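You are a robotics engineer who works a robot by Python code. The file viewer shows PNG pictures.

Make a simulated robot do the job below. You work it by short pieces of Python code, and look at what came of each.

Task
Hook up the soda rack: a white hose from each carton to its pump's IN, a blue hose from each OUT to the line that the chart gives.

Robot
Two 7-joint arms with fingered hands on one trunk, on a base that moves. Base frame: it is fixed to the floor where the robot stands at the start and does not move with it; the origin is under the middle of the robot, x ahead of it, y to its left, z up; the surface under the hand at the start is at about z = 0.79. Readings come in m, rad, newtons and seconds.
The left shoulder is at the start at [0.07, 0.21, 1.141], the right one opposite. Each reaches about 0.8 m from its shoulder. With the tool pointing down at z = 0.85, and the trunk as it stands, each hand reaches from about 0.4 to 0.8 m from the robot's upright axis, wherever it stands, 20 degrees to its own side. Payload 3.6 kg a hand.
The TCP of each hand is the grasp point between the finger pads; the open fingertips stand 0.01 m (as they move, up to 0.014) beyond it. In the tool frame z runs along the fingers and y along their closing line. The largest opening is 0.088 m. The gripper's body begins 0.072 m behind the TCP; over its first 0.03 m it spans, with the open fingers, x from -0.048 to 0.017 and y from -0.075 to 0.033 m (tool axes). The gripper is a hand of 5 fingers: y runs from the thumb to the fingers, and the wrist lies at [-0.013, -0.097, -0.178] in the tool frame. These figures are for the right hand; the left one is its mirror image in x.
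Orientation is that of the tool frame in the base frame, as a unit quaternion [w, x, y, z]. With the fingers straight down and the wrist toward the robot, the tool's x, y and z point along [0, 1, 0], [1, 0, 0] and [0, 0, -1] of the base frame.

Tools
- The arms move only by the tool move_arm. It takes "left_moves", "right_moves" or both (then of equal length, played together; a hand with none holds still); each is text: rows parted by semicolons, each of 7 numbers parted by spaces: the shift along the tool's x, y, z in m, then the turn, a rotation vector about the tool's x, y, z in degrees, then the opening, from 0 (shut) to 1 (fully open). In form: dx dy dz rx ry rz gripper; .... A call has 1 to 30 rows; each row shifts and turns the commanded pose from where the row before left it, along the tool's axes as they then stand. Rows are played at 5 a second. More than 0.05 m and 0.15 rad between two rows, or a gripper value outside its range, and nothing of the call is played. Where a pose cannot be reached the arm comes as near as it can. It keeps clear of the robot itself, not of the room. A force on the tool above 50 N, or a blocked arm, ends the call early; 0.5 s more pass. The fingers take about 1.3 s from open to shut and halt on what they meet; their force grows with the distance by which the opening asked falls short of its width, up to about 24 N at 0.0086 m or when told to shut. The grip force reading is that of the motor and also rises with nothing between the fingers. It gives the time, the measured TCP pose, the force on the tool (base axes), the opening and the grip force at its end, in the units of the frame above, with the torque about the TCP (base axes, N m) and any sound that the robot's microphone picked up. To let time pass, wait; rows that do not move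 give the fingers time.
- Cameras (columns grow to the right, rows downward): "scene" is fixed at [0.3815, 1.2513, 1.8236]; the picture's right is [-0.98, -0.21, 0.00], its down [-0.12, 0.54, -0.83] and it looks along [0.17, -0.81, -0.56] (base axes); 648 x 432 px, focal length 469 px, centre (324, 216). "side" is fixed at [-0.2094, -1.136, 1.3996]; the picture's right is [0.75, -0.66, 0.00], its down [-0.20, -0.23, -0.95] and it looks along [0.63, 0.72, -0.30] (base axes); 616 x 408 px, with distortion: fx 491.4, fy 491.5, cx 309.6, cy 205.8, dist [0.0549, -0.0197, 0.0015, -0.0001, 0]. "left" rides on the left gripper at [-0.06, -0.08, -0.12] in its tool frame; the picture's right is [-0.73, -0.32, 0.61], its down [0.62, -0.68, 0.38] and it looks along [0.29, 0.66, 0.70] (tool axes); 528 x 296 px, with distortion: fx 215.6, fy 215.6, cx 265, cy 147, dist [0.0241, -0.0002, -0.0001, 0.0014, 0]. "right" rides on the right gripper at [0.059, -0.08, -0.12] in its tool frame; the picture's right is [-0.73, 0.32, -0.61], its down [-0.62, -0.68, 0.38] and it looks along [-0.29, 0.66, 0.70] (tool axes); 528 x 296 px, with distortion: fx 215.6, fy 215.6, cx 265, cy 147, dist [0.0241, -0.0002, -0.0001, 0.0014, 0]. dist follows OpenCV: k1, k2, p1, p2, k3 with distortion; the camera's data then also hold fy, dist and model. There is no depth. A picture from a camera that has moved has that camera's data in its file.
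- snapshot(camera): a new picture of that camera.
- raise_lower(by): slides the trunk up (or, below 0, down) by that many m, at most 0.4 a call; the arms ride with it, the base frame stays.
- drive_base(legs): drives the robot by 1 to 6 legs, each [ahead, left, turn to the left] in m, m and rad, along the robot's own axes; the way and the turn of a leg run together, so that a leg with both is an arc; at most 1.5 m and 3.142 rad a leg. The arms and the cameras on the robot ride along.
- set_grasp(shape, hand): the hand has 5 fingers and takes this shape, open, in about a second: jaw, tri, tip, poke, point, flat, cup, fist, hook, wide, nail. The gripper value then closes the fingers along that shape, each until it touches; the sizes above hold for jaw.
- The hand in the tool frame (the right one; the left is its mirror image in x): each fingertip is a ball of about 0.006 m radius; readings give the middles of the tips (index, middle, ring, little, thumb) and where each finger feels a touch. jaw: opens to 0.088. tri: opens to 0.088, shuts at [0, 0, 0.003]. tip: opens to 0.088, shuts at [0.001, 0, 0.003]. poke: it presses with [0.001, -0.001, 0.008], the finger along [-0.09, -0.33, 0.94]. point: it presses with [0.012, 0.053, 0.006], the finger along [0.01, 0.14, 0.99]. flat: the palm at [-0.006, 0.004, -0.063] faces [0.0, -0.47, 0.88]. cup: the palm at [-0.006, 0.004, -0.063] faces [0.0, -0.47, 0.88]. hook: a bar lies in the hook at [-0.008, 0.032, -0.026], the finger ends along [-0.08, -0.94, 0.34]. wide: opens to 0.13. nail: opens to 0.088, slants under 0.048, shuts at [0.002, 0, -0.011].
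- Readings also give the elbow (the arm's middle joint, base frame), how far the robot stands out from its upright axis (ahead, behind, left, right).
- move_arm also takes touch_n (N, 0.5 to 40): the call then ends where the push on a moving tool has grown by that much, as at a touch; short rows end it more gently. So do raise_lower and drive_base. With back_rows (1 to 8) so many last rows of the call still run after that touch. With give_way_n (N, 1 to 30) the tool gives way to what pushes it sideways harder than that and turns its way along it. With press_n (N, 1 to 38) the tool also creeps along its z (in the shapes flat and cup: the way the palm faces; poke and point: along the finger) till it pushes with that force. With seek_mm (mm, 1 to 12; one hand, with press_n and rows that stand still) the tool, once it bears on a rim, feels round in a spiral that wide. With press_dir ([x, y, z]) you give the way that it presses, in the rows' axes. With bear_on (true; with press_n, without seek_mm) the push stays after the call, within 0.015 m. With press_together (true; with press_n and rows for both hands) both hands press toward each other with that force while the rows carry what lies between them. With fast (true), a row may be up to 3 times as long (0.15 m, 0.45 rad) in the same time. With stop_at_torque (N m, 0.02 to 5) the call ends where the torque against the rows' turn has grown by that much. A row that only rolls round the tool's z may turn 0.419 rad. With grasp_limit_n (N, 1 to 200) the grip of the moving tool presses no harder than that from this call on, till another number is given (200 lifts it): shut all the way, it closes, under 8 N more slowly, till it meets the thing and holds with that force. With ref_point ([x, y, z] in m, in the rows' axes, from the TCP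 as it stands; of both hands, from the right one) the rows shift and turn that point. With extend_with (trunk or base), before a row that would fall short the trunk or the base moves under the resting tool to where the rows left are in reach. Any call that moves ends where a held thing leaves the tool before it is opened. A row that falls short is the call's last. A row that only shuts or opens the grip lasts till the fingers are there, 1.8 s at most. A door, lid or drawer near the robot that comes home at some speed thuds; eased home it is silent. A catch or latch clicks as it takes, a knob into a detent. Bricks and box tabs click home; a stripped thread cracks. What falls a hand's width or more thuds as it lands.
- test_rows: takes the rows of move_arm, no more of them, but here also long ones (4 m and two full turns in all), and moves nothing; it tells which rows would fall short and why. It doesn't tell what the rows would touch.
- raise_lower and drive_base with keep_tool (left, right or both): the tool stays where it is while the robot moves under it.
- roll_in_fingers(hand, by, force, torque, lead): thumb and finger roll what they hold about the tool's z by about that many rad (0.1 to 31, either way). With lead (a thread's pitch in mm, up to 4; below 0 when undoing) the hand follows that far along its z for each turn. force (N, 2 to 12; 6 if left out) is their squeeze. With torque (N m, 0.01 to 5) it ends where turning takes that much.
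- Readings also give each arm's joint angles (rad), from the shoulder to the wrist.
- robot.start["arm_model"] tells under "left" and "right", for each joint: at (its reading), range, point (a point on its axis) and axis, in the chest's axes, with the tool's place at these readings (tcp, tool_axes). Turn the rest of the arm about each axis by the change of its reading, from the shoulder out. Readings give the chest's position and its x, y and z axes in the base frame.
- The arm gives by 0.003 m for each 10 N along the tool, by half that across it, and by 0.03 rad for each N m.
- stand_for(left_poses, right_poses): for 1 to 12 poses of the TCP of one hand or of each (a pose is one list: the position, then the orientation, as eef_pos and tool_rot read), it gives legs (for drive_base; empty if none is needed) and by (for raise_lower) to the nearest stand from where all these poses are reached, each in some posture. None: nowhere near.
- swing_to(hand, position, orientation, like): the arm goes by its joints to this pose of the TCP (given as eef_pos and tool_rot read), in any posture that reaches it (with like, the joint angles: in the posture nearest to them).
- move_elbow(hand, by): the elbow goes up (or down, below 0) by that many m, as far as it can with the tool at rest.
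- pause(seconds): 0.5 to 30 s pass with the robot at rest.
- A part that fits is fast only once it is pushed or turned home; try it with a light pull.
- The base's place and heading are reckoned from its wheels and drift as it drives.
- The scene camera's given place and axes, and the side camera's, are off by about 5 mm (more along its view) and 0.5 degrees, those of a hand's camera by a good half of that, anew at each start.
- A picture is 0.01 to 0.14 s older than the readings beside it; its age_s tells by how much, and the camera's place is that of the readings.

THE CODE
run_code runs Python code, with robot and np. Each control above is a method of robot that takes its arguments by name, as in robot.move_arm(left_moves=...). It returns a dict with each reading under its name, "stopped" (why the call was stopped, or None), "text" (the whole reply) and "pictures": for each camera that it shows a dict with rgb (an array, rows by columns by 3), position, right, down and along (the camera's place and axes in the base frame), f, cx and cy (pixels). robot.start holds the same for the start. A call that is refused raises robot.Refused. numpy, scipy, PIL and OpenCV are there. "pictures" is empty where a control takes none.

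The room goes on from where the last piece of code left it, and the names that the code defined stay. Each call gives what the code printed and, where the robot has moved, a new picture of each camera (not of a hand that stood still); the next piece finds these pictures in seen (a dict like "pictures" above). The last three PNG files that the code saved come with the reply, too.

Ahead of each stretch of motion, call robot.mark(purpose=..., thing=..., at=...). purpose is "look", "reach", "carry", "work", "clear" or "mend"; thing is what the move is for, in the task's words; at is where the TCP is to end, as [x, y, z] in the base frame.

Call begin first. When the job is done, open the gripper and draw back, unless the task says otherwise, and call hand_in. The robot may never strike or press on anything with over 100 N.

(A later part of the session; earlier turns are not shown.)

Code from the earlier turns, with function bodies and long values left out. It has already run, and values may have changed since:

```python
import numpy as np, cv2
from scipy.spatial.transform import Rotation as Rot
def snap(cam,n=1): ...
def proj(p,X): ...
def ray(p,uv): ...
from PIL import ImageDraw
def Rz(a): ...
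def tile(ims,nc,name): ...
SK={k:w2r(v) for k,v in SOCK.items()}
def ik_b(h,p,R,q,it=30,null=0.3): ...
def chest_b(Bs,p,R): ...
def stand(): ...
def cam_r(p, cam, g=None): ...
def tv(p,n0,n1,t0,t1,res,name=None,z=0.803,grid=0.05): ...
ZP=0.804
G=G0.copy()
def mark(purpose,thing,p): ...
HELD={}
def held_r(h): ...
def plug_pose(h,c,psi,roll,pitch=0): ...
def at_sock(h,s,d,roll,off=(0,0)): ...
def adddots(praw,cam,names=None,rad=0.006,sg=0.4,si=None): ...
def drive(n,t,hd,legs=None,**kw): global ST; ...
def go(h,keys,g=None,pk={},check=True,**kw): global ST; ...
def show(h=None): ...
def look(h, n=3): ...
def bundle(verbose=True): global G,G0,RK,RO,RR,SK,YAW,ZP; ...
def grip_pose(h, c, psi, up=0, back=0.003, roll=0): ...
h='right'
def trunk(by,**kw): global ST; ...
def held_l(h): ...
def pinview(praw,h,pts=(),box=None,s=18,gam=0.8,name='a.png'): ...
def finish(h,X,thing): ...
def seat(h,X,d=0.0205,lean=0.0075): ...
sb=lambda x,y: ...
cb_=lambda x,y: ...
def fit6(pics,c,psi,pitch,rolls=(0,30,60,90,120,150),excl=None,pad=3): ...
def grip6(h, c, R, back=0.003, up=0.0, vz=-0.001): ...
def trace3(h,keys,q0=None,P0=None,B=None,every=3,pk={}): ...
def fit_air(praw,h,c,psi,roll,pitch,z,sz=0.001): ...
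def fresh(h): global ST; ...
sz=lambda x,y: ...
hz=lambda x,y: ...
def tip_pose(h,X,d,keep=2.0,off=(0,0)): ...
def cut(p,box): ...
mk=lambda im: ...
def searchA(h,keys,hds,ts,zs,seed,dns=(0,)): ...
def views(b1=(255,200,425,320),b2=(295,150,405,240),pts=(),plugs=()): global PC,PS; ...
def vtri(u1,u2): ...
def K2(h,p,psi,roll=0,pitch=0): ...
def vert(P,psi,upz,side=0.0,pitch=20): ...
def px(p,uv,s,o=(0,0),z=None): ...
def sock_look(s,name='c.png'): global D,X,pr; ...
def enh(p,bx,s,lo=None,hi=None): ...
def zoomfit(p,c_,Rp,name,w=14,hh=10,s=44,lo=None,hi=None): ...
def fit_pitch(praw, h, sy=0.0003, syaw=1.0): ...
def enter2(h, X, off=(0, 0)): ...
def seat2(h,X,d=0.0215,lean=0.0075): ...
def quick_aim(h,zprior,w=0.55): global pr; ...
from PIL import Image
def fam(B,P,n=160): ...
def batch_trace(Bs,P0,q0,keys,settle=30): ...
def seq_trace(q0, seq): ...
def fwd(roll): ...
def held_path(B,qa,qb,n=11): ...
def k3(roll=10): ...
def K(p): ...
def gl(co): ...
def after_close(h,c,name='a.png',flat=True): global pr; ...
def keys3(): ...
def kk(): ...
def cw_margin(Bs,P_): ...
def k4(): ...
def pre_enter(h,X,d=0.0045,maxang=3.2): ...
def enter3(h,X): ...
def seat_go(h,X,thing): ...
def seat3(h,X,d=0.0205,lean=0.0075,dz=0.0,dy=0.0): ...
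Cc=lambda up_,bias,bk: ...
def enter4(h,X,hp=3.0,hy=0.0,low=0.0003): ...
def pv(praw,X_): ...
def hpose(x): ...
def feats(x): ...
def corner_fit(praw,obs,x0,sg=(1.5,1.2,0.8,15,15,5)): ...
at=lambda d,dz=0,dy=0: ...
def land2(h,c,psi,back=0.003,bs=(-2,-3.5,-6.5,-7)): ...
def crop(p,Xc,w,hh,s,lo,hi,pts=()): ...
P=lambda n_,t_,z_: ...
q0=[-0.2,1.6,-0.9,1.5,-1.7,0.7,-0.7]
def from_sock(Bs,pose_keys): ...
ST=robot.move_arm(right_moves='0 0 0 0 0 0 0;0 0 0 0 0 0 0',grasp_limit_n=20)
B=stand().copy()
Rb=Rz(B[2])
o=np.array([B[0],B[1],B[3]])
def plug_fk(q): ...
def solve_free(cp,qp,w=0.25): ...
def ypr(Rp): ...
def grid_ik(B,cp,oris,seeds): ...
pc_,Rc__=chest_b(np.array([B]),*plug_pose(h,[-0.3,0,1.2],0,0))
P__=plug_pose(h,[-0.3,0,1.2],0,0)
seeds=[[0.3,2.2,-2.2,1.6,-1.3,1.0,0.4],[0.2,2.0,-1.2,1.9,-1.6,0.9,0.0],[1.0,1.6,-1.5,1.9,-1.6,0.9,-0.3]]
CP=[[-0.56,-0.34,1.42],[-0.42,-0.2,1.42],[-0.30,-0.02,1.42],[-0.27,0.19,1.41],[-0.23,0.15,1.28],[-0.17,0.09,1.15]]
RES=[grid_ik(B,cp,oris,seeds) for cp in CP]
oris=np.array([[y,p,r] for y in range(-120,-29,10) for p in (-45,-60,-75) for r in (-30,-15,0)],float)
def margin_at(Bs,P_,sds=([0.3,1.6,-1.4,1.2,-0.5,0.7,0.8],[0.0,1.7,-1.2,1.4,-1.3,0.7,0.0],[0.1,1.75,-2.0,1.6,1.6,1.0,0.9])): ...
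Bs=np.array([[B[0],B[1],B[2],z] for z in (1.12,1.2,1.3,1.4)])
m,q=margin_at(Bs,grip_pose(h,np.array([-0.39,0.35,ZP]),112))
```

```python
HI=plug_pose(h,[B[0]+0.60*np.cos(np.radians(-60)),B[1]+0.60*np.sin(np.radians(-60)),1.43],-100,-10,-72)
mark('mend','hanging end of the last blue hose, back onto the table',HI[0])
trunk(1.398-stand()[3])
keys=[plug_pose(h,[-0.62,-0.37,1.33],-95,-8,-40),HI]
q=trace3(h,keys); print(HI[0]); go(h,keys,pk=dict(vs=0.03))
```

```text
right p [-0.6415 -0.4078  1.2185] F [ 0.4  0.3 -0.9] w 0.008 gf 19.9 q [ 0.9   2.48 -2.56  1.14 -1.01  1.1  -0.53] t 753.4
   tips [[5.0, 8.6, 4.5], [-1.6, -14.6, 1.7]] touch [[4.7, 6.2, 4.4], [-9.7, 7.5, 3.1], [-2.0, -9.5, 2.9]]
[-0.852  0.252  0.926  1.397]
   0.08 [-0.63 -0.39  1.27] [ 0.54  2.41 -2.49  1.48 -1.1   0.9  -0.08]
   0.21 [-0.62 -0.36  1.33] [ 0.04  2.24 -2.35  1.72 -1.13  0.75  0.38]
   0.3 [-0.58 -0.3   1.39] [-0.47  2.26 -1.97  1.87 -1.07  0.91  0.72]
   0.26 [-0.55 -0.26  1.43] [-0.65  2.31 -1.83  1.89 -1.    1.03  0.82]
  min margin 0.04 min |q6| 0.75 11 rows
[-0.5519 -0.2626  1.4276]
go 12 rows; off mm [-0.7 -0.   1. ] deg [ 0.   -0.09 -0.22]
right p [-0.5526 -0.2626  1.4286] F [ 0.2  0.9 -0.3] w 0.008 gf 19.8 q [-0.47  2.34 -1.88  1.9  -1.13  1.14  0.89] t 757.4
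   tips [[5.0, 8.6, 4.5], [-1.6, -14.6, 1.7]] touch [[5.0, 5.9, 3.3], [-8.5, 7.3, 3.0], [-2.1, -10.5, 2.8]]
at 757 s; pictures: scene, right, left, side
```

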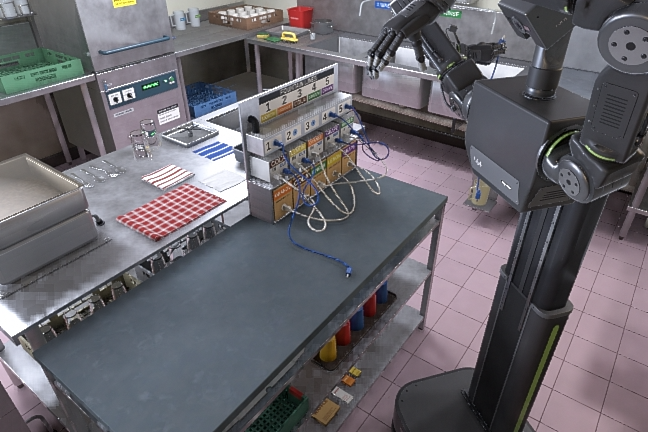

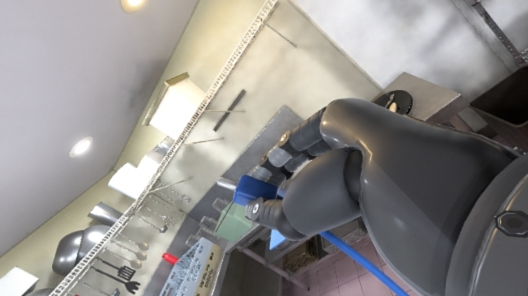

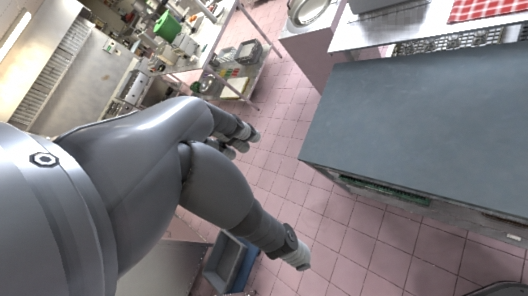

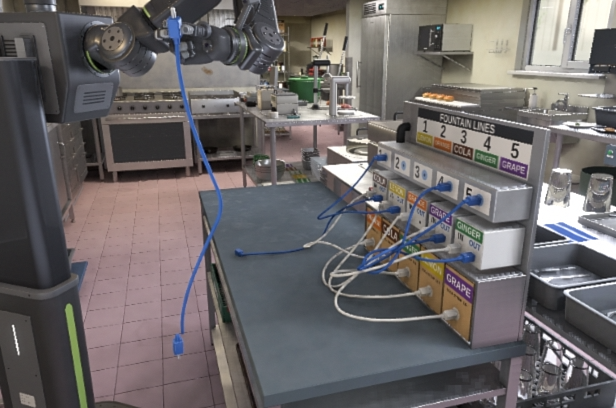

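```python
def tri2(pa,ua,pb,ub):
    da=ray(pa,[ua])[0]; db=ray(pb,[ub])[0]; A=np.c_[da,-db]; s=np.linalg.lstsq(A,pb['position']-pa['position'],rcond=None)[0]
    Xa=pa['position']+s[0]*da; Xb=pb['position']+s[1]*db; return (Xa+Xb)/2,np.linalg.norm(Xa-Xb)
S1=cam_r(seen['side'],'side'); S2=cam_r(seen['scene'],'scene')
print(tri2(S1,(178,346),S2,(478,193)),'W4',tri2(S1,(306,246),S2,(317,230)),'B5',tri2(S1,(318,219),S2,(310,205)))
ims=[]
for i in range(4):
    p=snap('side',1); ims.append(Image.fromarray(p['rgb'][0:400,110:290]).resize((360,800)))
tile(ims,4,'a.png'); enh(S2,(450,160,510,220),10).save('b.png')
```

```text
(array([-0.5912, -0.2449,  0.8821]), np.float64(0.003355864209954271)) W4 (array([-0.1978,  0.2662,  0.8315]), np.float64(0.005752442889756291)) B5 (array([-0.1616,  0.2572,  0.9187]), np.float64(0.008874850716501287))
at 762 s; pictures: a.png, b.png
```

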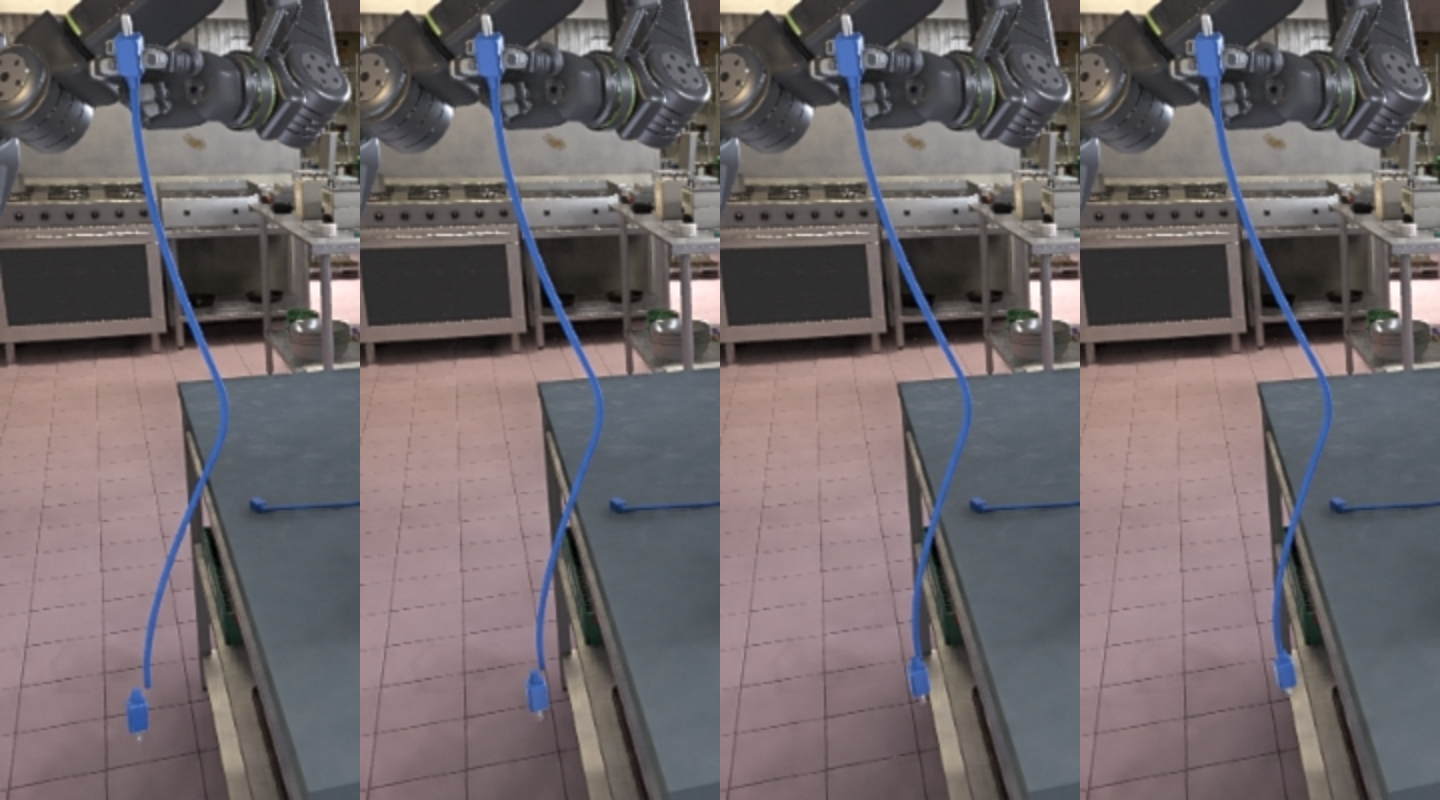

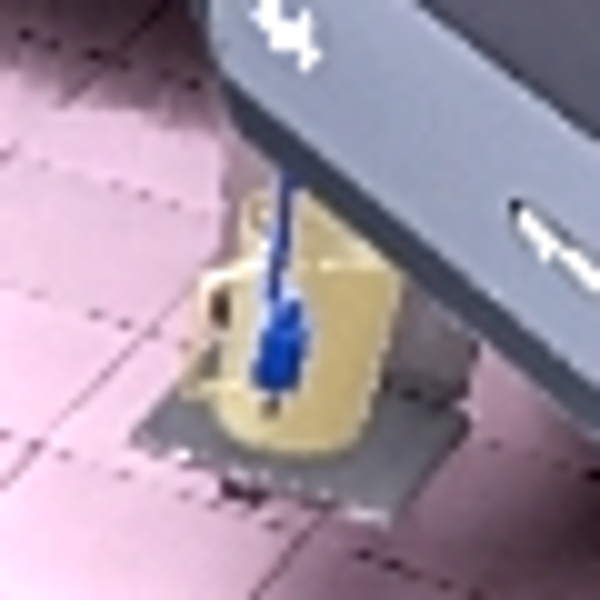

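```python
mark('mend','hanging end of the last blue hose, back onto the table',[-0.258,0.17,1.43])
drive(0,0,0,legs=[[0,0,0.92]]); show(h); print(held_r(h)[0],ypr(held_r(h)[1]))
B=stand(); cc,Rp=held_r(h); y0=ypr(Rp)
for end,ps in (([-0.22,0.04,1.16],-10),([-0.22,0.04,1.16],-25),([-0.20,0.0,1.15],-20)):
    keys=[plug_pose(h,cc+[0,-0.01,-0.10],y0[0]+5,-8,-50),plug_pose(h,end,ps,0,-5)]; print(end,ps); q=trace3(h,keys,every=0); print(q.round(2))
```

```text
drove [[0.0, 0.0, 0.92]] stand [-0.855  0.252  1.81   1.399] None
right p [-0.2646  0.1599  1.429 ] F [-0.8  0.8 -0.4] w 0.008 gf 20.0 q [-0.47  2.34 -1.88  1.9  -1.12  1.14  0.89] t 764.7
   tips [[5.0, 8.6, 4.5], [-1.6, -14.6, 1.7]] touch [[5.8, 5.5, 4.6], [-8.1, 6.9, 3.4], [-1.3, -10.6, 2.7]]
[-0.2608  0.1565  1.4314] [-50. -72. -10.]
[-0.22, 0.04, 1.16] -10
  min margin 0.24 min |q6| 0.13 12 rows
[-0.7   1.63 -2.13  1.7  -1.3  -0.5   0.36]
[-0.22, 0.04, 1.16] -25
  min margin -0.7 min |q6| 0.31 11 rows
[ 0.53  2.2  -2.57  1.61 -0.97  0.38 -0.33]
[-0.2, 0.0, 1.15] -20
  min margin -1.35 min |q6| 0.22 11 rows
[ 0.77  2.34 -2.57  1.48 -1.24  0.43 -0.32]
at 765 s; pictures: scene, right, left, side
```

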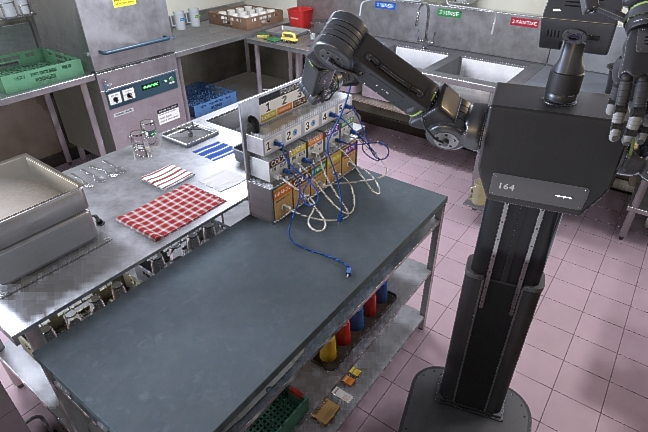

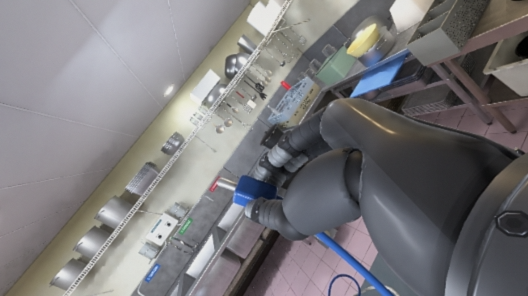

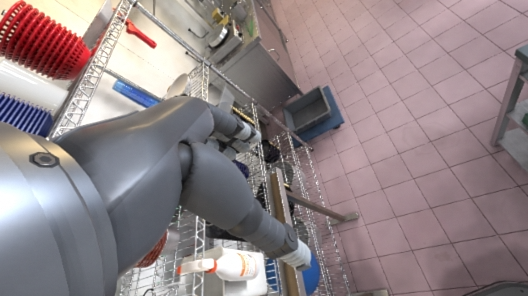

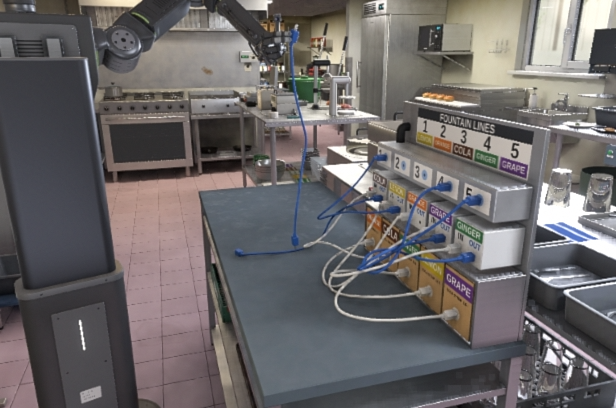

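```python
S1=cam_r(seen['side'],'side'); S2=cam_r(seen['scene'],'scene'); print(tri2(S1,(294,241),S2,(340,218)))
B2_=B.copy(); B2_[3]=1.30; cc,Rp=held_r(h); P0=plug_pose(h,cc+[0,0,-0.10],-50,-10,-72); qn=np.array(ST[h+'_joint angles'])
cands=np.array([[n,t,hd,1.30] for n in (-0.77,-0.79) for t in (0.18,0.22,0.25) for hd in (0.95,1.05,1.15)])
for end,ps,ro in (([-0.24,0.01,1.12],-45,0),([-0.24,0.03,1.10],-45,10),([-0.22,0.04,1.12],-40,15)):
    keys=[plug_pose(h,cc+[0.005,-0.05,-0.18],-48,-5,-42),plug_pose(h,end,ps,ro,-5)]; print(end,ps); q=trace3(h,keys,q0=qn,P0=P0,B=B2_,every=0); print(q.round(2))
    seq=[(B2_+(cands-B2_)*u,keys[-1]) for u in np.linspace(0,1,12)]
    mm,s6,jump,Q=seq_trace(q,seq); print('   keep',mm.round(2).min(),s6.round(2).min(),mm.round(2).max(),s6.round(2).max())
for s in ('O3','L2','L3'):
    m,q=margin_at(cands,at_sock(h,s,0.0,8),[q0]); print(s,m.round(2),q[:,5].round(2))
print('B4',margin_at(cands,grip_pose(h,np.array([-0.39,0.35,ZP]),112))[0].round(2))
for ps in (110,150,190): print('B2',ps,margin_at(cands,grip_pose(h,np.array([-0.32,0.17,ZP]),ps))[0].round(2))
print(cands[:,:3])
```

```text
(array([-0.2534,  0.2052,  0.8755]), np.float64(0.00035782715615391555))
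[-0.24, 0.01, 1.12] -45
  min margin -0.27 min |q6| 0.63 10 rows
[ 0.62  2.4  -2.57  1.45 -0.87  0.83 -0.39]
   keep -0.21 0.62 0.01 0.75
[-0.24, 0.03, 1.1] -45
  min margin -0.2 min |q6| 0.54 11 rows
[ 0.6   2.44 -2.57  1.56 -0.79  0.65 -0.38]
   keep -0.47 0.36 -0.14 0.51
[-0.22, 0.04, 1.12] -40
  min margin 0.01 min |q6| 0.5 11 rows
[ 0.58  2.51 -2.56  1.55 -0.73  0.59 -0.53]
   keep -1.2 0.26 -0.62 0.4
O3 [0.43 0.64 0.63 0.56 0.66 0.64 0.65 0.67 0.67 0.32 0.59 0.68 0.49 0.7  0.7  0.58 0.74 0.73] [0.99 0.77 0.58 0.85 0.65 0.49 0.76 0.57 0.43 1.1  0.82 0.64 0.92 0.71 0.54 0.83 0.64 0.49]
L2 [0.29 0.36 0.4  0.34 0.41 0.39 0.38 0.42 0.39 0.28 0.34 0.42 0.32 0.39 0.44 0.36 0.44 0.44] [1.12 1.06 0.97 1.07 1.   0.89 1.04 0.95 0.82 1.13 1.08 0.99 1.09 1.02 0.91 1.06 0.97 0.85]
L3 [0.44 0.42 0.39 0.46 0.42 0.4  0.47 0.43 0.42 0.41 0.47 0.44 0.48 0.47 0.46 0.52 0.49 0.48] [0.98 0.86 0.73 0.9  0.77 0.66 0.84 0.71 0.62 1.   0.89 0.77 0.94 0.81 0.71 0.88 0.76 0.68]
B4 [0.1  0.16 0.21 0.21 0.27 0.31 0.29 0.35 0.3  0.08 0.14 0.2  0.19 0.25 0.31 0.28 0.34 0.35]
B2 110 [0.6  0.49 0.37 0.57 0.44 0.32 0.53 0.4  0.27 0.63 0.54 0.42 0.62 0.49 0.36 0.59 0.45 0.31]
B2 150 [0.84 0.84 0.73 0.88 0.77 0.6  0.83 0.67 0.51 0.9  0.87 0.73 0.9  0.77 0.61 0.83 0.68 0.52]
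B2 190 [0.73 0.75 0.72 0.69 0.68 0.64 0.65 0.63 0.58 0.66 0.68 0.66 0.62 0.62 0.59 0.58 0.57 0.52]
[[-0.77  0.18  0.95]
 [-0.77  0.18  1.05]
 [-0.77  0.18  1.15]
 [-0.77  0.22  0.95]
 [-0.77  0.22  1.05]
 [-0.77  0.22  1.15]
 [-0.77  0.25  0.95]
 [-0.77  0.25  1.05]
 [-0.77  0.25  1.15]
 [-0.79  0.18  0.95]
 [-0.79  0.18  1.05]
 [-0.79  0.18  1.15]
 [-0.79  0.22  0.95]
 [-0.79  0.22  1.05]
 [-0.79  0.22  1.15]
 [-0.79  0.25  0.95]
 [-0.79  0.25  1.05]
 [-0.79  0.25  1.15]]
at 765 s; pictures: none, as the robot has not moved
```

```python
F_=np.array([-0.78,0.23,1.0,1.30]); out=[]
import itertools
combos=list(itertools.product((-0.27,-0.22),(0.04,0.10),(1.10,1.16),(-60,-45,-30),(0,-20),(-10,10)))
Pk=[plug_pose(h,[a_,b_,c_],ps,ro,pi) for a_,b_,c_,ps,pi,ro in combos]
pt_=np.array([p[0] for p in Pk]); Rt_=np.array([p[1] for p in Pk])
q=np.tile([0.3,2.2,-2.3,1.6,-1.0,0.8,-0.1],(len(Pk),1)); mm=np.full(len(Pk),9.); s6=mm.copy(); Qs=[]
for i,u in enumerate(np.linspace(0,1,14)):
    Bu=B2_+(F_-B2_)*u; Rb=Rz(Bu[2]); o=np.array([Bu[0],Bu[1],Bu[3]])
    q,m,_=ik_b(h,(pt_-o)@Rb,Rb.T@Rt_,q,it=35 if i==0 else 10,null=0.15); mm=np.minimum(mm,m); s6=np.minimum(s6,q[:,5]); Qs.append(q)
for i in np.argsort(-np.minimum(mm,s6-0.3))[:14]: print(combos[i],mm[i].round(2),s6[i].round(2),Qs[0][i].round(1),Qs[-1][i].round(1))
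```

```text
(-0.27, 0.04, 1.1, -45, -20, -10) 0.12 0.52 [-0.   1.9 -2.4  1.7 -0.6  0.5 -0.1] [-0.5  2.4 -0.7  2.2 -1.3  1.3  0.8]
(-0.22, 0.1, 1.1, -60, -20, 10) 0.1 0.65 [ 0.2  2.1 -2.3  1.6 -0.6  0.7  0.1] [-0.4  2.4 -0.5  2.1 -1.2  1.2  1. ]
(-0.22, 0.1, 1.1, -30, 0, -10) 0.1 0.69 [ 0.2  2.1 -2.4  1.6 -0.7  0.7 -0.5] [-0.4  2.5 -0.6  2.1 -1.2  1.3  0.3]
(-0.22, 0.1, 1.1, -45, 0, -10) 0.09 0.96 [ 0.4  2.1 -2.4  1.4 -0.6  1.  -0.5] [-0.5  2.5 -0.6  1.9 -0.9  1.3  0.3]
(-0.22, 0.1, 1.1, -30, -20, -10) 0.09 0.48 [-0.2  2.  -2.1  1.8 -1.   0.5  0.2] [-0.6  2.5 -0.5  2.2 -1.4  1.3  0.8]
(-0.27, 0.1, 1.1, -60, 0, -10) 0.08 1.04 [ 0.4  2.1 -2.5  1.4 -0.4  1.1 -0.4] [-0.4  2.5 -0.6  2.  -0.8  1.3  0.4]
(-0.27, 0.1, 1.1, -45, 0, -10) 0.07 0.8 [ 0.2  2.1 -2.4  1.6 -0.5  0.8 -0.5] [-0.4  2.5 -0.6  2.1 -1.   1.3  0.4]
(-0.27, 0.1, 1.1, -45, -20, -10) 0.07 0.67 [-0.1  2.  -2.1  1.8 -0.8  0.7  0.1] [-0.6  2.5 -0.4  2.2 -1.1  1.3  0.9]
(-0.27, 0.1, 1.1, -30, -20, -10) 0.08 0.36 [-0.3  2.  -2.   2.  -1.2  0.4  0.4] [-0.6  2.5 -0.4  2.3 -1.4  1.3  0.9]
(-0.22, 0.1, 1.1, -45, -20, -10) 0.06 0.79 [-0.   2.  -2.2  1.5 -0.6  0.8 -0.1] [-0.6  2.5 -0.5  2.  -1.1  1.4  0.7]
(-0.22, 0.1, 1.1, -60, 0, 10) 0.06 0.82 [ 0.6  2.3 -2.5  1.4 -0.5  1.  -0.3] [-0.2  2.4 -0.7  2.  -0.9  1.1  0.5]
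(-0.22, 0.04, 1.1, -60, 0, 10) 0.06 0.79 [ 0.8  2.5 -2.5  1.2 -0.8  1.1 -0.3] [-0.2  2.5 -1.   2.  -0.9  1.   0.3]
(-0.22, 0.04, 1.1, -45, 0, -10) 0.04 0.96 [ 0.8  2.3 -2.5  1.3 -1.   1.2 -0.4] [-0.4  2.4 -0.8  1.9 -1.   1.2  0.2]
(-0.27, 0.1, 1.1, -60, -20, -10) 0.04 0.94 [-0.1  2.  -2.2  1.6 -0.4  0.9 -0.1] [-0.6  2.5 -0.5  2.  -0.9  1.4  0.8]
at 765 s; pictures: none, as the robot has not moved
```

```python
B2_=B.copy(); F_=np.array([-0.78,0.23,1.0,B[3]])
for i,u in enumerate(np.linspace(0,1,14)):
    Bu=B2_+(F_-B2_)*u; Rb=Rz(Bu[2]); o=np.array([Bu[0],Bu[1],Bu[3]])
    if i==0: q=np.tile([0.3,2.0,-2.3,1.6,-1.0,0.8,-0.1],(len(Pk),1)); mm=np.full(len(Pk),9.); s6=mm.copy(); Qs=[]
    q,m,_=ik_b(h,(pt_-o)@Rb,Rb.T@Rt_,q,it=35 if i==0 else 10,null=0.15); mm=np.minimum(mm,m); s6=np.minimum(s6,q[:,5]); Qs.append(q)
for i in np.argsort(-np.minimum(mm,s6-0.3))[:10]: print(combos[i],mm[i].round(2),s6[i].round(2),Qs[0][i].round(1),Qs[-1][i].round(1))
Bs=np.array([[n,t,hd,z] for n,t,hd in ((-0.78,0.23,1.0),(-0.77,0.22,0.98)) for z in (1.30,1.35,1.398)])
for s in ('O3','L2','L3'):
    m,q=margin_at(Bs,at_sock(h,s,0.0,8),[q0]); print(s,m.round(2),q[:,5].round(2))
print('B4',margin_at(Bs,grip_pose(h,np.array([-0.39,0.35,ZP]),112))[0].round(2))
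for ps in (110,150,190): print('B2',ps,margin_at(Bs,grip_pose(h,np.array([-0.30,0.2,ZP]),ps))[0].round(2))
```

```text
(-0.27, 0.04, 1.1, -45, 0, -10) 0.3 0.58 [-0.5  1.5 -2.2  1.4  0.4  0.7 -1. ] [-0.6  2.2 -0.6  2.  -1.2  1.1  0.5]
(-0.22, 0.1, 1.1, -60, -20, 10) 0.25 0.53 [-0.   1.7 -2.3  1.5 -0.1  0.5 -0.1] [-0.7  2.2 -0.3  2.  -1.3  1.2  1.1]
(-0.22, 0.1, 1.1, -30, 0, -10) 0.21 0.55 [-0.   1.8 -2.3  1.5 -0.3  0.6 -0.7] [-0.8  2.3 -0.4  2.  -1.3  1.2  0.5]
(-0.27, 0.1, 1.1, -45, 0, -10) 0.21 0.69 [-0.   1.8 -2.3  1.5 -0.1  0.7 -0.6] [-0.7  2.2 -0.4  2.  -1.1  1.2  0.6]
(-0.22, 0.1, 1.16, -60, -20, 10) 0.19 0.6 [ 0.2  2.  -2.4  1.6 -0.5  0.6  0. ] [-0.5  2.3 -0.5  2.  -1.2  1.2  1. ]
(-0.27, 0.1, 1.1, -60, 0, -10) 0.18 0.93 [-0.3  1.6 -2.2  1.3  0.3  1.  -0.7] [-0.7  2.2 -0.4  1.9 -0.9  1.2  0.5]
(-0.22, 0.1, 1.1, -45, 0, -10) 0.18 0.83 [-0.3  1.6 -2.2  1.2  0.2  0.9 -0.8] [-0.8  2.3 -0.4  1.8 -1.   1.2  0.4]
(-0.22, 0.04, 1.16, -45, -20, -10) 0.17 0.61 [-0.4  1.7 -2.2  1.4 -0.   0.6 -0.5] [-0.7  2.4 -0.6  2.  -1.2  1.2  0.7]
(-0.27, 0.04, 1.1, -45, -20, -10) 0.18 0.47 [-0.4  1.6 -2.1  1.5 -0.3  0.5 -0.1] [-0.9  2.2 -0.4  2.1 -1.4  1.2  1. ]
(-0.27, 0.04, 1.16, -45, -20, -10) 0.19 0.47 [-0.2  1.8 -2.3  1.7 -0.4  0.5 -0.2] [-0.6  2.4 -0.6  2.2 -1.3  1.2  0.9]
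O3 [0.67 0.61 0.57 0.63 0.56 0.53] [0.75 0.8  0.84 0.79 0.85 0.88]
L2 [ 0.38  0.38  0.04  0.36  0.36 -0.06] [1.04 1.04 1.38 1.05 1.05 1.41]
L3 [0.47 0.58 0.58 0.45 0.57 0.54] [0.83 0.82 0.84 0.86 0.85 0.87]
B4 [0.26 0.34 0.42 0.22 0.31 0.39]
B2 110 [0.61 0.66 0.77 0.61 0.67 0.79]
B2 150 [0.88 0.87 0.78 0.91 0.93 0.84]
B2 190 [0.62 0.56 0.41 0.66 0.61 0.49]
at 765 s; pictures: none, as the robot has not moved
```

```python
cc,Rp=held_r(h)
keys=[plug_pose(h,[-0.29,0.15,1.33],-50,-10,-55),plug_pose(h,[-0.275,0.04,1.10],-45,-10,0)]
q=trace3(h,keys); mark('mend','hanging end of the last blue hose, back onto the table',keys[-1][0])
go(h,keys,pk=dict(vs=0.028,ws=0.11))
PS=cam_r(snap('side',1),'side'); PC=cam_r(snap('scene',1),'scene')
tile([tv(PS,-0.48,0.0,-0.1,0.45,0.0007,z=0.798),tv(PC,-0.48,0.0,-0.1,0.45,0.0007,z=0.798)],2,'c.png')
```

```text
0.3 [-0.29  0.15  1.33] [-0.49  2.26 -1.79  1.98 -1.01  0.96  0.79]
   0.48 [-0.29  0.11  1.24] [-0.29  2.09 -1.99  1.89 -0.9   0.73  0.44]
   0.12 [-0.28  0.06  1.15] [ 0.11  1.87 -2.45  1.64 -0.46  0.6  -0.26]
   0.06 [-0.28  0.04  1.1 ] [-0.15  1.55 -2.5   1.44  0.42  0.68 -1.06]
  min margin -0.5 min |q6| 0.6 11 rows
go 14 rows; off mm [-0.9 -1.1  0.4] deg [-0.26  0.    0.1 ]
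right p [-0.2791  0.0411  1.1044] F [0.3 0.3 0. ] w 0.008 gf 19.7 q [-0.1   1.54 -2.58  1.45  0.46  0.68 -1.1 ] t 768.6
   tips [[5.0, 8.6, 4.5], [-1.6, -14.6, 1.7]] touch [[6.3, 5.2, 4.6], [-8.5, 7.5, 2.4], [-1.3, -10.1, 3.7]]
at 769 s; pictures: scene, right, side, c.png
```

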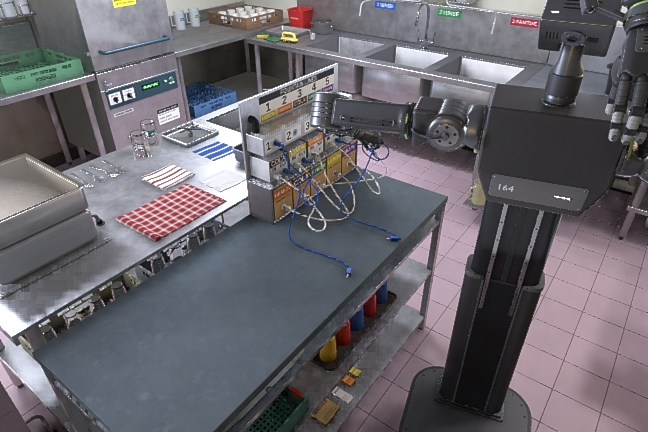

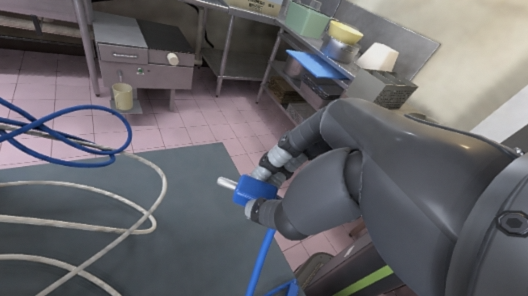

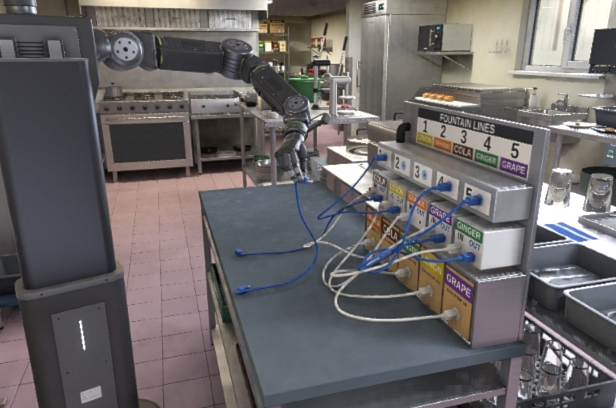

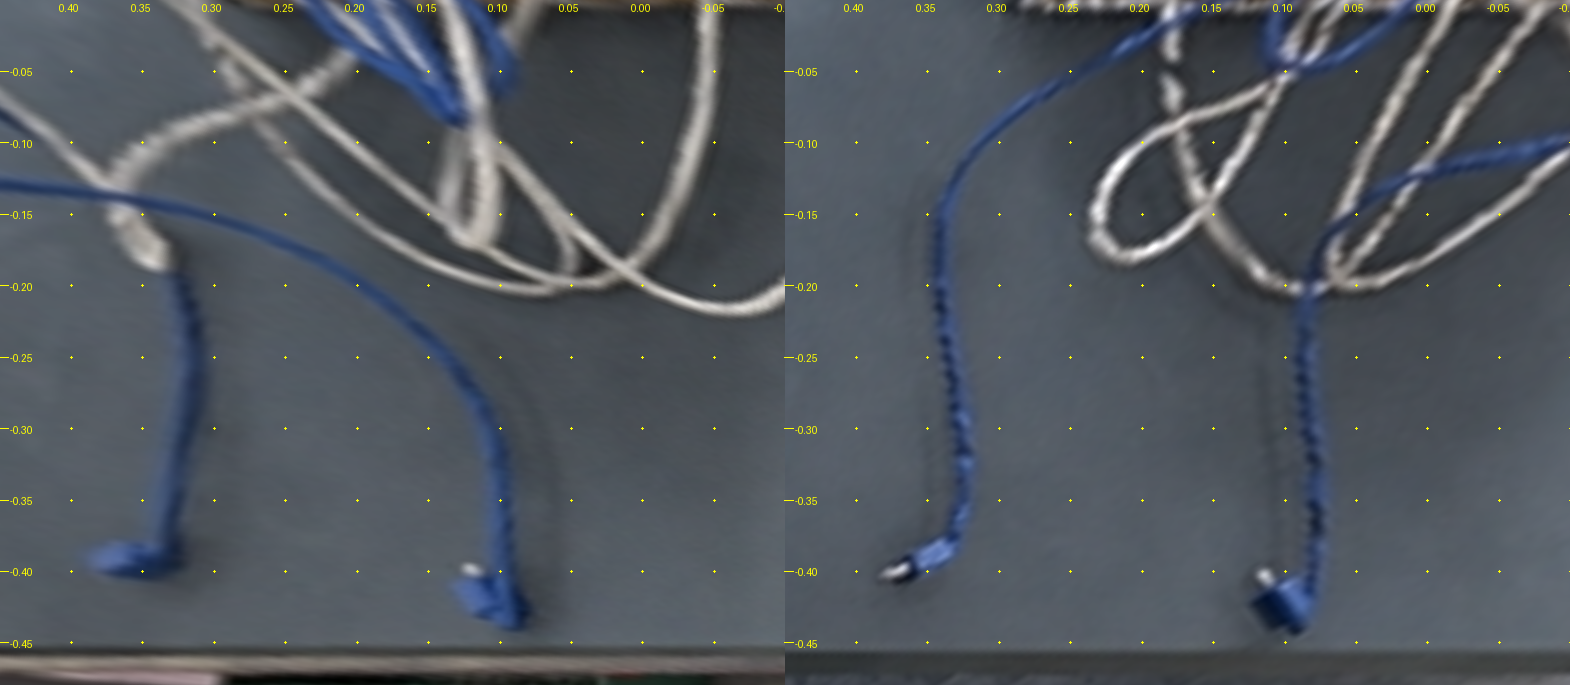

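```python
B2_=stand().copy(); F_=np.array([-0.78,0.23,1.0,B2_[3]]); print(B2_)
combos=list(itertools.product((-0.19,-0.15,-0.11),(0.09,0.13),(1.14,1.18),(-45,-30,-15),(0,-15),(-10,0)))
Pk=[plug_pose(h,[a_,b_,c_],ps,ro,pi) for a_,b_,c_,ps,pi,ro in combos]; pt_=np.array([p[0] for p in Pk]); Rt_=np.array([p[1] for p in Pk])
for i,u in enumerate(np.linspace(0,1,14)):
    Bu=B2_+(F_-B2_)*u; Rb=Rz(Bu[2]); o=np.array([Bu[0],Bu[1],Bu[3]])
    if i==0: q=np.tile(ST[h+'_joint angles'],(len(Pk),1)); mm=np.full(len(Pk),9.); s6=mm.copy(); Qs=[]
    q,m,_=ik_b(h,(pt_-o)@Rb,Rb.T@Rt_,q,it=35 if i==0 else 10,null=0.15); mm=np.minimum(mm,m); s6=np.minimum(s6,q[:,5]); Qs.append(q)
for i in np.argsort(-np.minimum(mm,s6-0.3))[:14]: print(combos[i],mm[i].round(2),s6[i].round(2),Qs[0][i].round(1),Qs[-1][i].round(1))
PC=cam_r(snap('scene',1),'scene'); enh(PC,(370,220,415,255),20).save('a.png')
```

```text
[-0.8545  0.252   1.81    1.3948]
(-0.11, 0.09, 1.14, -30, 0, 0) 0.25 0.7 [-0.8  1.4 -2.1  0.9  0.8  1.  -1.3] [-0.6  2.3 -0.6  1.6 -1.1  1.1  0.1]
(-0.11, 0.13, 1.14, -30, 0, 0) 0.24 0.75 [-0.7  1.6 -2.1  1.   0.6  1.  -1.2] [-0.7  2.3 -0.4  1.6 -1.1  1.2  0.1]
(-0.15, 0.09, 1.14, -45, 0, 0) 0.24 0.85 [-0.8  1.5 -2.1  0.9  0.7  1.1 -1.1] [-0.6  2.3 -0.6  1.7 -1.   1.2  0.2]
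(-0.11, 0.09, 1.14, -15, 0, -10) 0.25 0.52 [-0.6  1.6 -2.1  1.1  0.4  0.6 -1.3] [-0.7  2.3 -0.5  1.7 -1.4  1.2  0.1]
(-0.19, 0.09, 1.14, -45, -15, 0) 0.22 0.56 [-0.4  1.7 -2.1  1.4  0.2  0.6 -0.6] [-0.6  2.3 -0.5  1.9 -1.2  1.2  0.7]
(-0.11, 0.13, 1.14, -30, -15, 0) 0.21 0.55 [-0.4  1.7 -2.1  1.2  0.1  0.6 -0.7] [-0.8  2.3 -0.3  1.7 -1.4  1.2  0.5]
(-0.19, 0.09, 1.14, -30, 0, -10) 0.21 0.6 [-0.5  1.7 -2.1  1.4  0.2  0.7 -1.1] [-0.6  2.3 -0.5  1.9 -1.2  1.2  0.3]
(-0.15, 0.09, 1.14, -45, -15, 0) 0.21 0.69 [-0.6  1.6 -2.1  1.2  0.3  0.8 -0.7] [-0.7  2.3 -0.5  1.8 -1.2  1.2  0.6]
(-0.19, 0.13, 1.14, -45, 0, 0) 0.21 0.77 [-0.4  1.7 -2.2  1.3  0.4  0.9 -1. ] [-0.6  2.3 -0.5  1.8 -1.   1.2  0.4]
(-0.11, 0.13, 1.14, -15, 0, -10) 0.19 0.59 [-0.4  1.7 -2.1  1.1  0.1  0.6 -1.1] [-0.8  2.3 -0.4  1.7 -1.3  1.2  0.1]
(-0.15, 0.09, 1.14, -30, 0, -10) 0.19 0.73 [-0.6  1.6 -2.1  1.1  0.3  0.8 -1.1] [-0.7  2.3 -0.5  1.7 -1.2  1.2  0.2]
(-0.15, 0.13, 1.14, -45, 0, 0) 0.19 0.9 [-0.6  1.6 -2.1  1.   0.5  1.1 -1. ] [-0.7  2.3 -0.4  1.6 -0.9  1.2  0.3]
(-0.15, 0.13, 1.14, -30, 0, 0) 0.19 0.62 [-0.4  1.7 -2.2  1.3  0.4  0.7 -1.2] [-0.6  2.3 -0.5  1.8 -1.2  1.1  0.3]
(-0.19, 0.09, 1.14, -45, 0, 0) 0.19 0.71 [-0.6  1.6 -2.1  1.2  0.6  0.9 -1.1] [-0.5  2.3 -0.6  1.9 -1.   1.1  0.3]
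at 769 s; pictures: a.png
```

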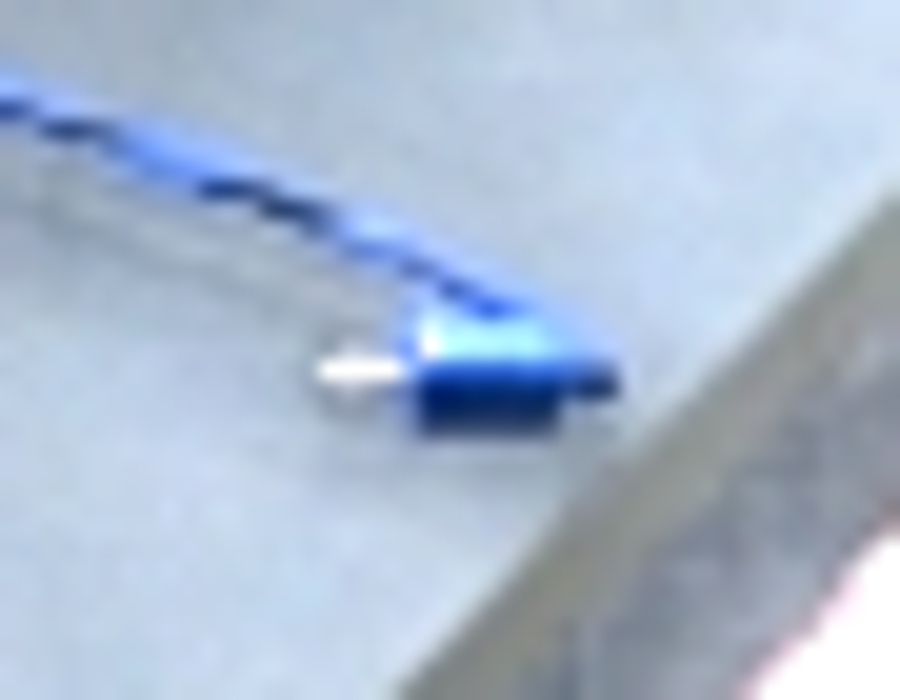

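```python
P_=plug_pose(h,[-0.11,0.10,1.145],-30,0,0)
mark('carry','last blue hose to line 2',at_sock(h,'L2',0.03,8)[0])
if go(h,[P_],pk=dict(vs=0.035)):
    drive(-0.78,0.23,0.98,keep_tool='right'); show(h); print(held_r(h)[0],ypr(held_r(h)[1]))
```

```text
go 7 rows; off mm [ 1.3 -1.9 -1.2] deg [ 0.02  0.24 -0.19]
right p [-0.1127  0.0988  1.1477] F [ 0.8 -0.2  0.3] w 0.008 gf 20.0 q [-0.71  1.45 -2.23  0.89  0.8   1.   -1.3 ] t 770.8
   tips [[5.0, 8.6, 4.5], [-1.6, -14.6, 1.7]] touch [[5.2, 5.5, 3.6], [-7.8, 6.2, 3.4], [-2.0, -10.6, 3.1]]
drove [[-0.009, -0.08, -0.83]] stand [-0.782  0.229  0.992  1.398] None
right p [-0.1093  0.1098  1.1487] F [ 0.9  0.7 -0.3] w 0.008 gf 19.7 q [-0.86  2.57 -0.65  1.65 -0.74  0.87 -0.13] t 778.1
   tips [[4.8, 8.7, 3.9], [-1.4, -14.1, 3.1]] touch [[3.9, 6.0, 4.0], [-9.1, 6.2, 2.8], [-2.0, -10.9, 2.8]]
[-0.1053  0.1091  1.1448] [-29.   0.  -0.]
at 778 s; pictures: scene, right, left, side
```

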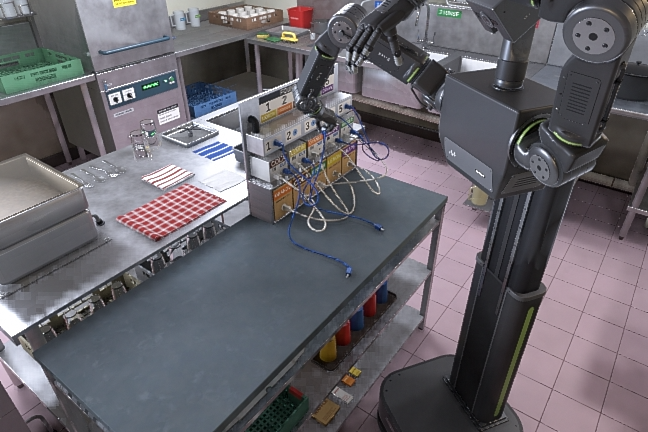

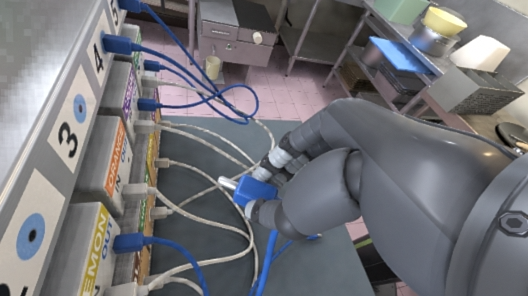

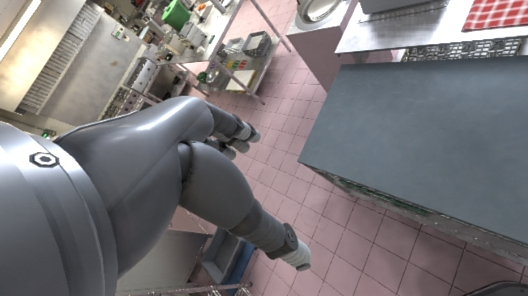

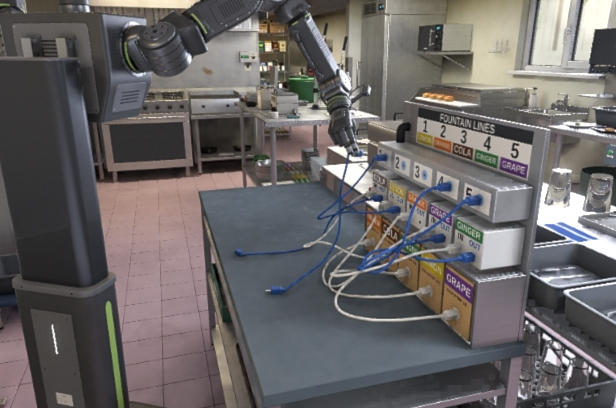

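```python
pr=look(h,4); p=cam_r(pr,h); i=Image.fromarray(pr['rgb'][:,:300]).resize((1500,1480),Image.BICUBIC); d=ImageDraw.Draw(i)
for k in ('L2','L3','L4','O3','I3','O2','O4'):
    x,y=(proj(p,SK[k])[0]+0.5)*5; d.ellipse([x-6,y-6,x+6,y+6],outline=(255,0,0)); d.text((x+8,y),k,fill=(255,0,0))
i.save('a.png'); print(G)
```

```text
[ 0.761  -0.4239 -0.452   0.    ]
at 778 s; pictures: a.png
```

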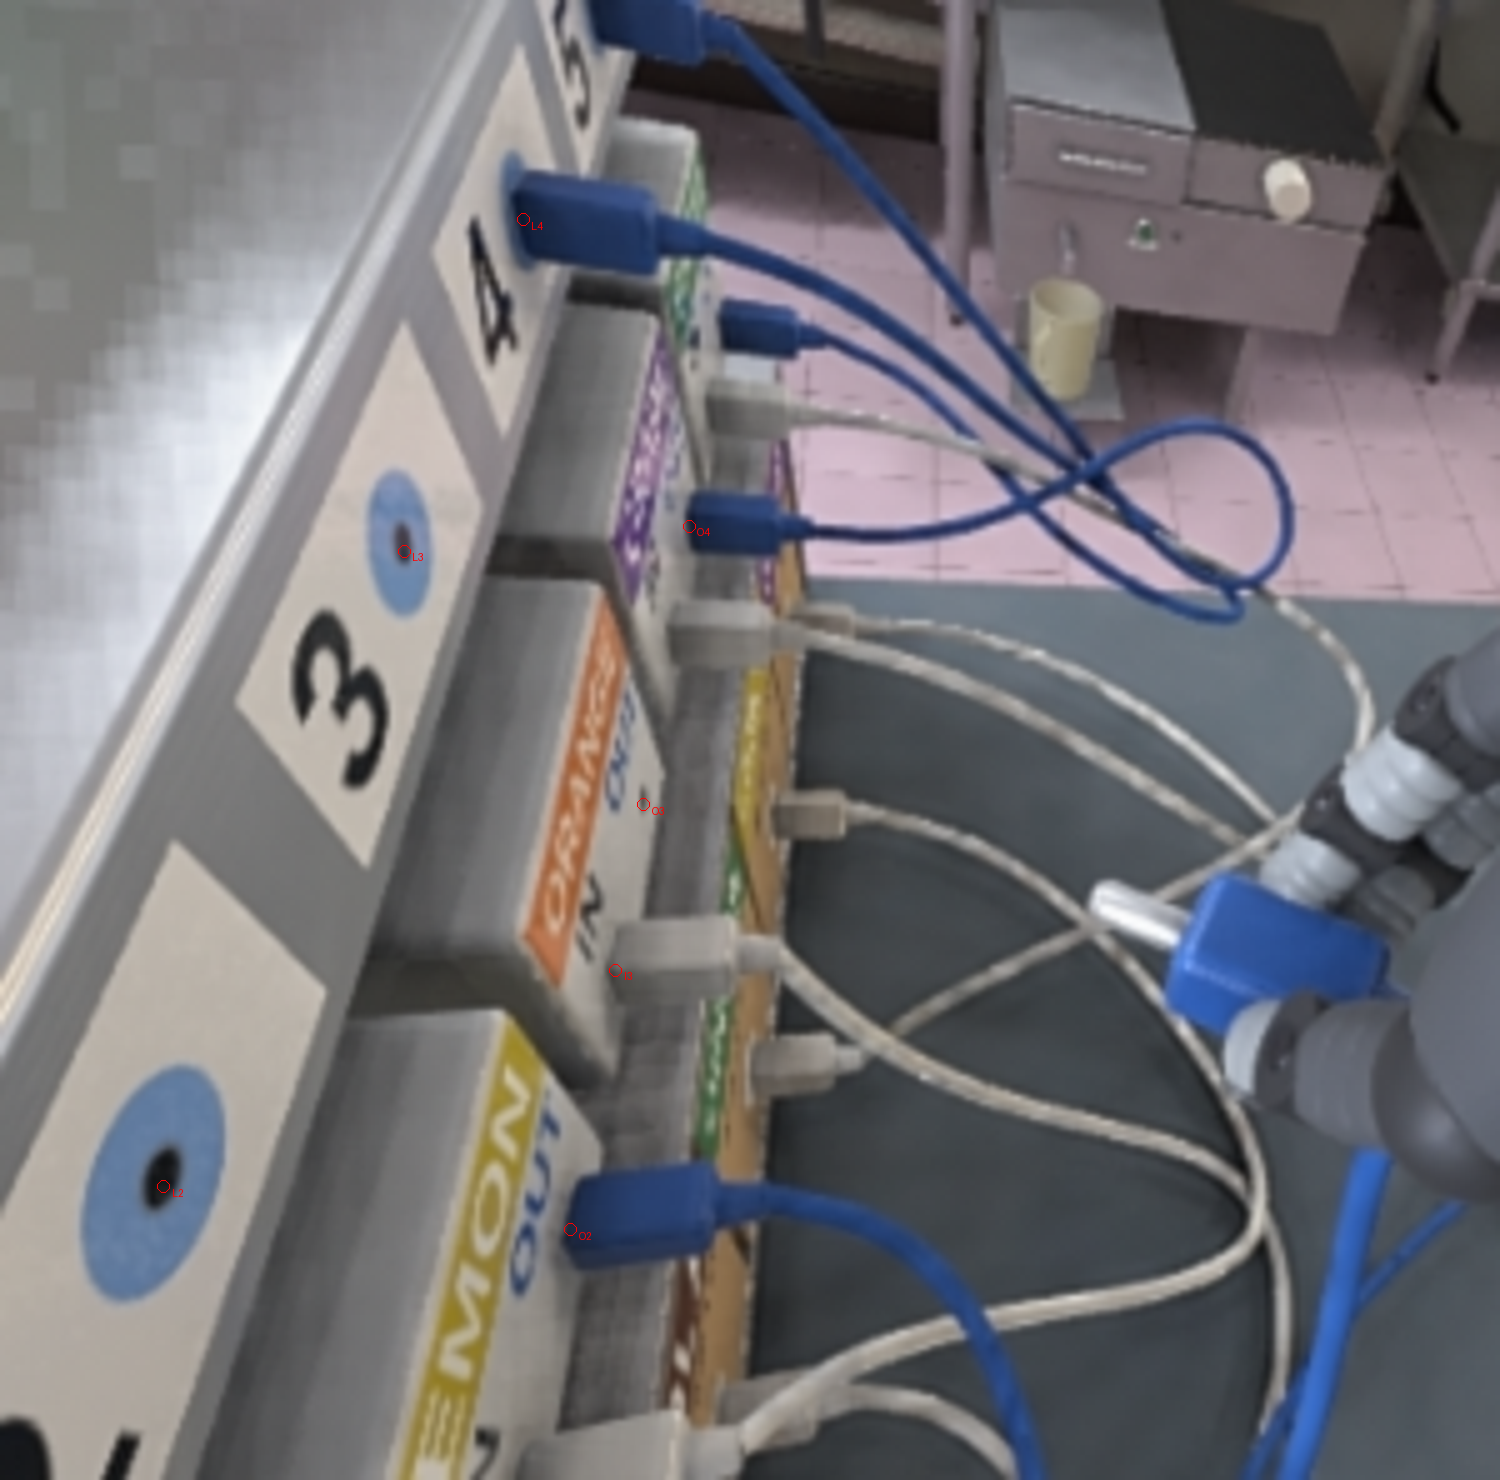

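```python
adddots(pr,h,['L2','L3','O3'],0.008); bundle(False); print(G,stand())
pinview(pr,h,[],box=(205,150,290,215),s=18); print(np.array(ST[h+'_fingertips'])[[0,1,4]]*1000)
PS=cam_r(snap('side',4),'side'); zoomfit(PS,*held_r(h),'b.png',w=16,hh=10,s=44,lo=0,hi=200)
```

```text
{'L2': ([-0.8, 0.9], 1.4), 'L3': ([-0.8, 1.0], 0.7), 'O3': ([-1.0, 1.1], 0.3)}
[ 0.7607 -0.4249 -0.4524  0.    ] [-0.7819  0.2297  0.9924  1.3981]
[[  4.8   8.7   3.9]
 [ -9.1  10.8   3.3]
 [ -1.4 -14.1   3.1]]
at 778 s; pictures: a.png, b.png
```

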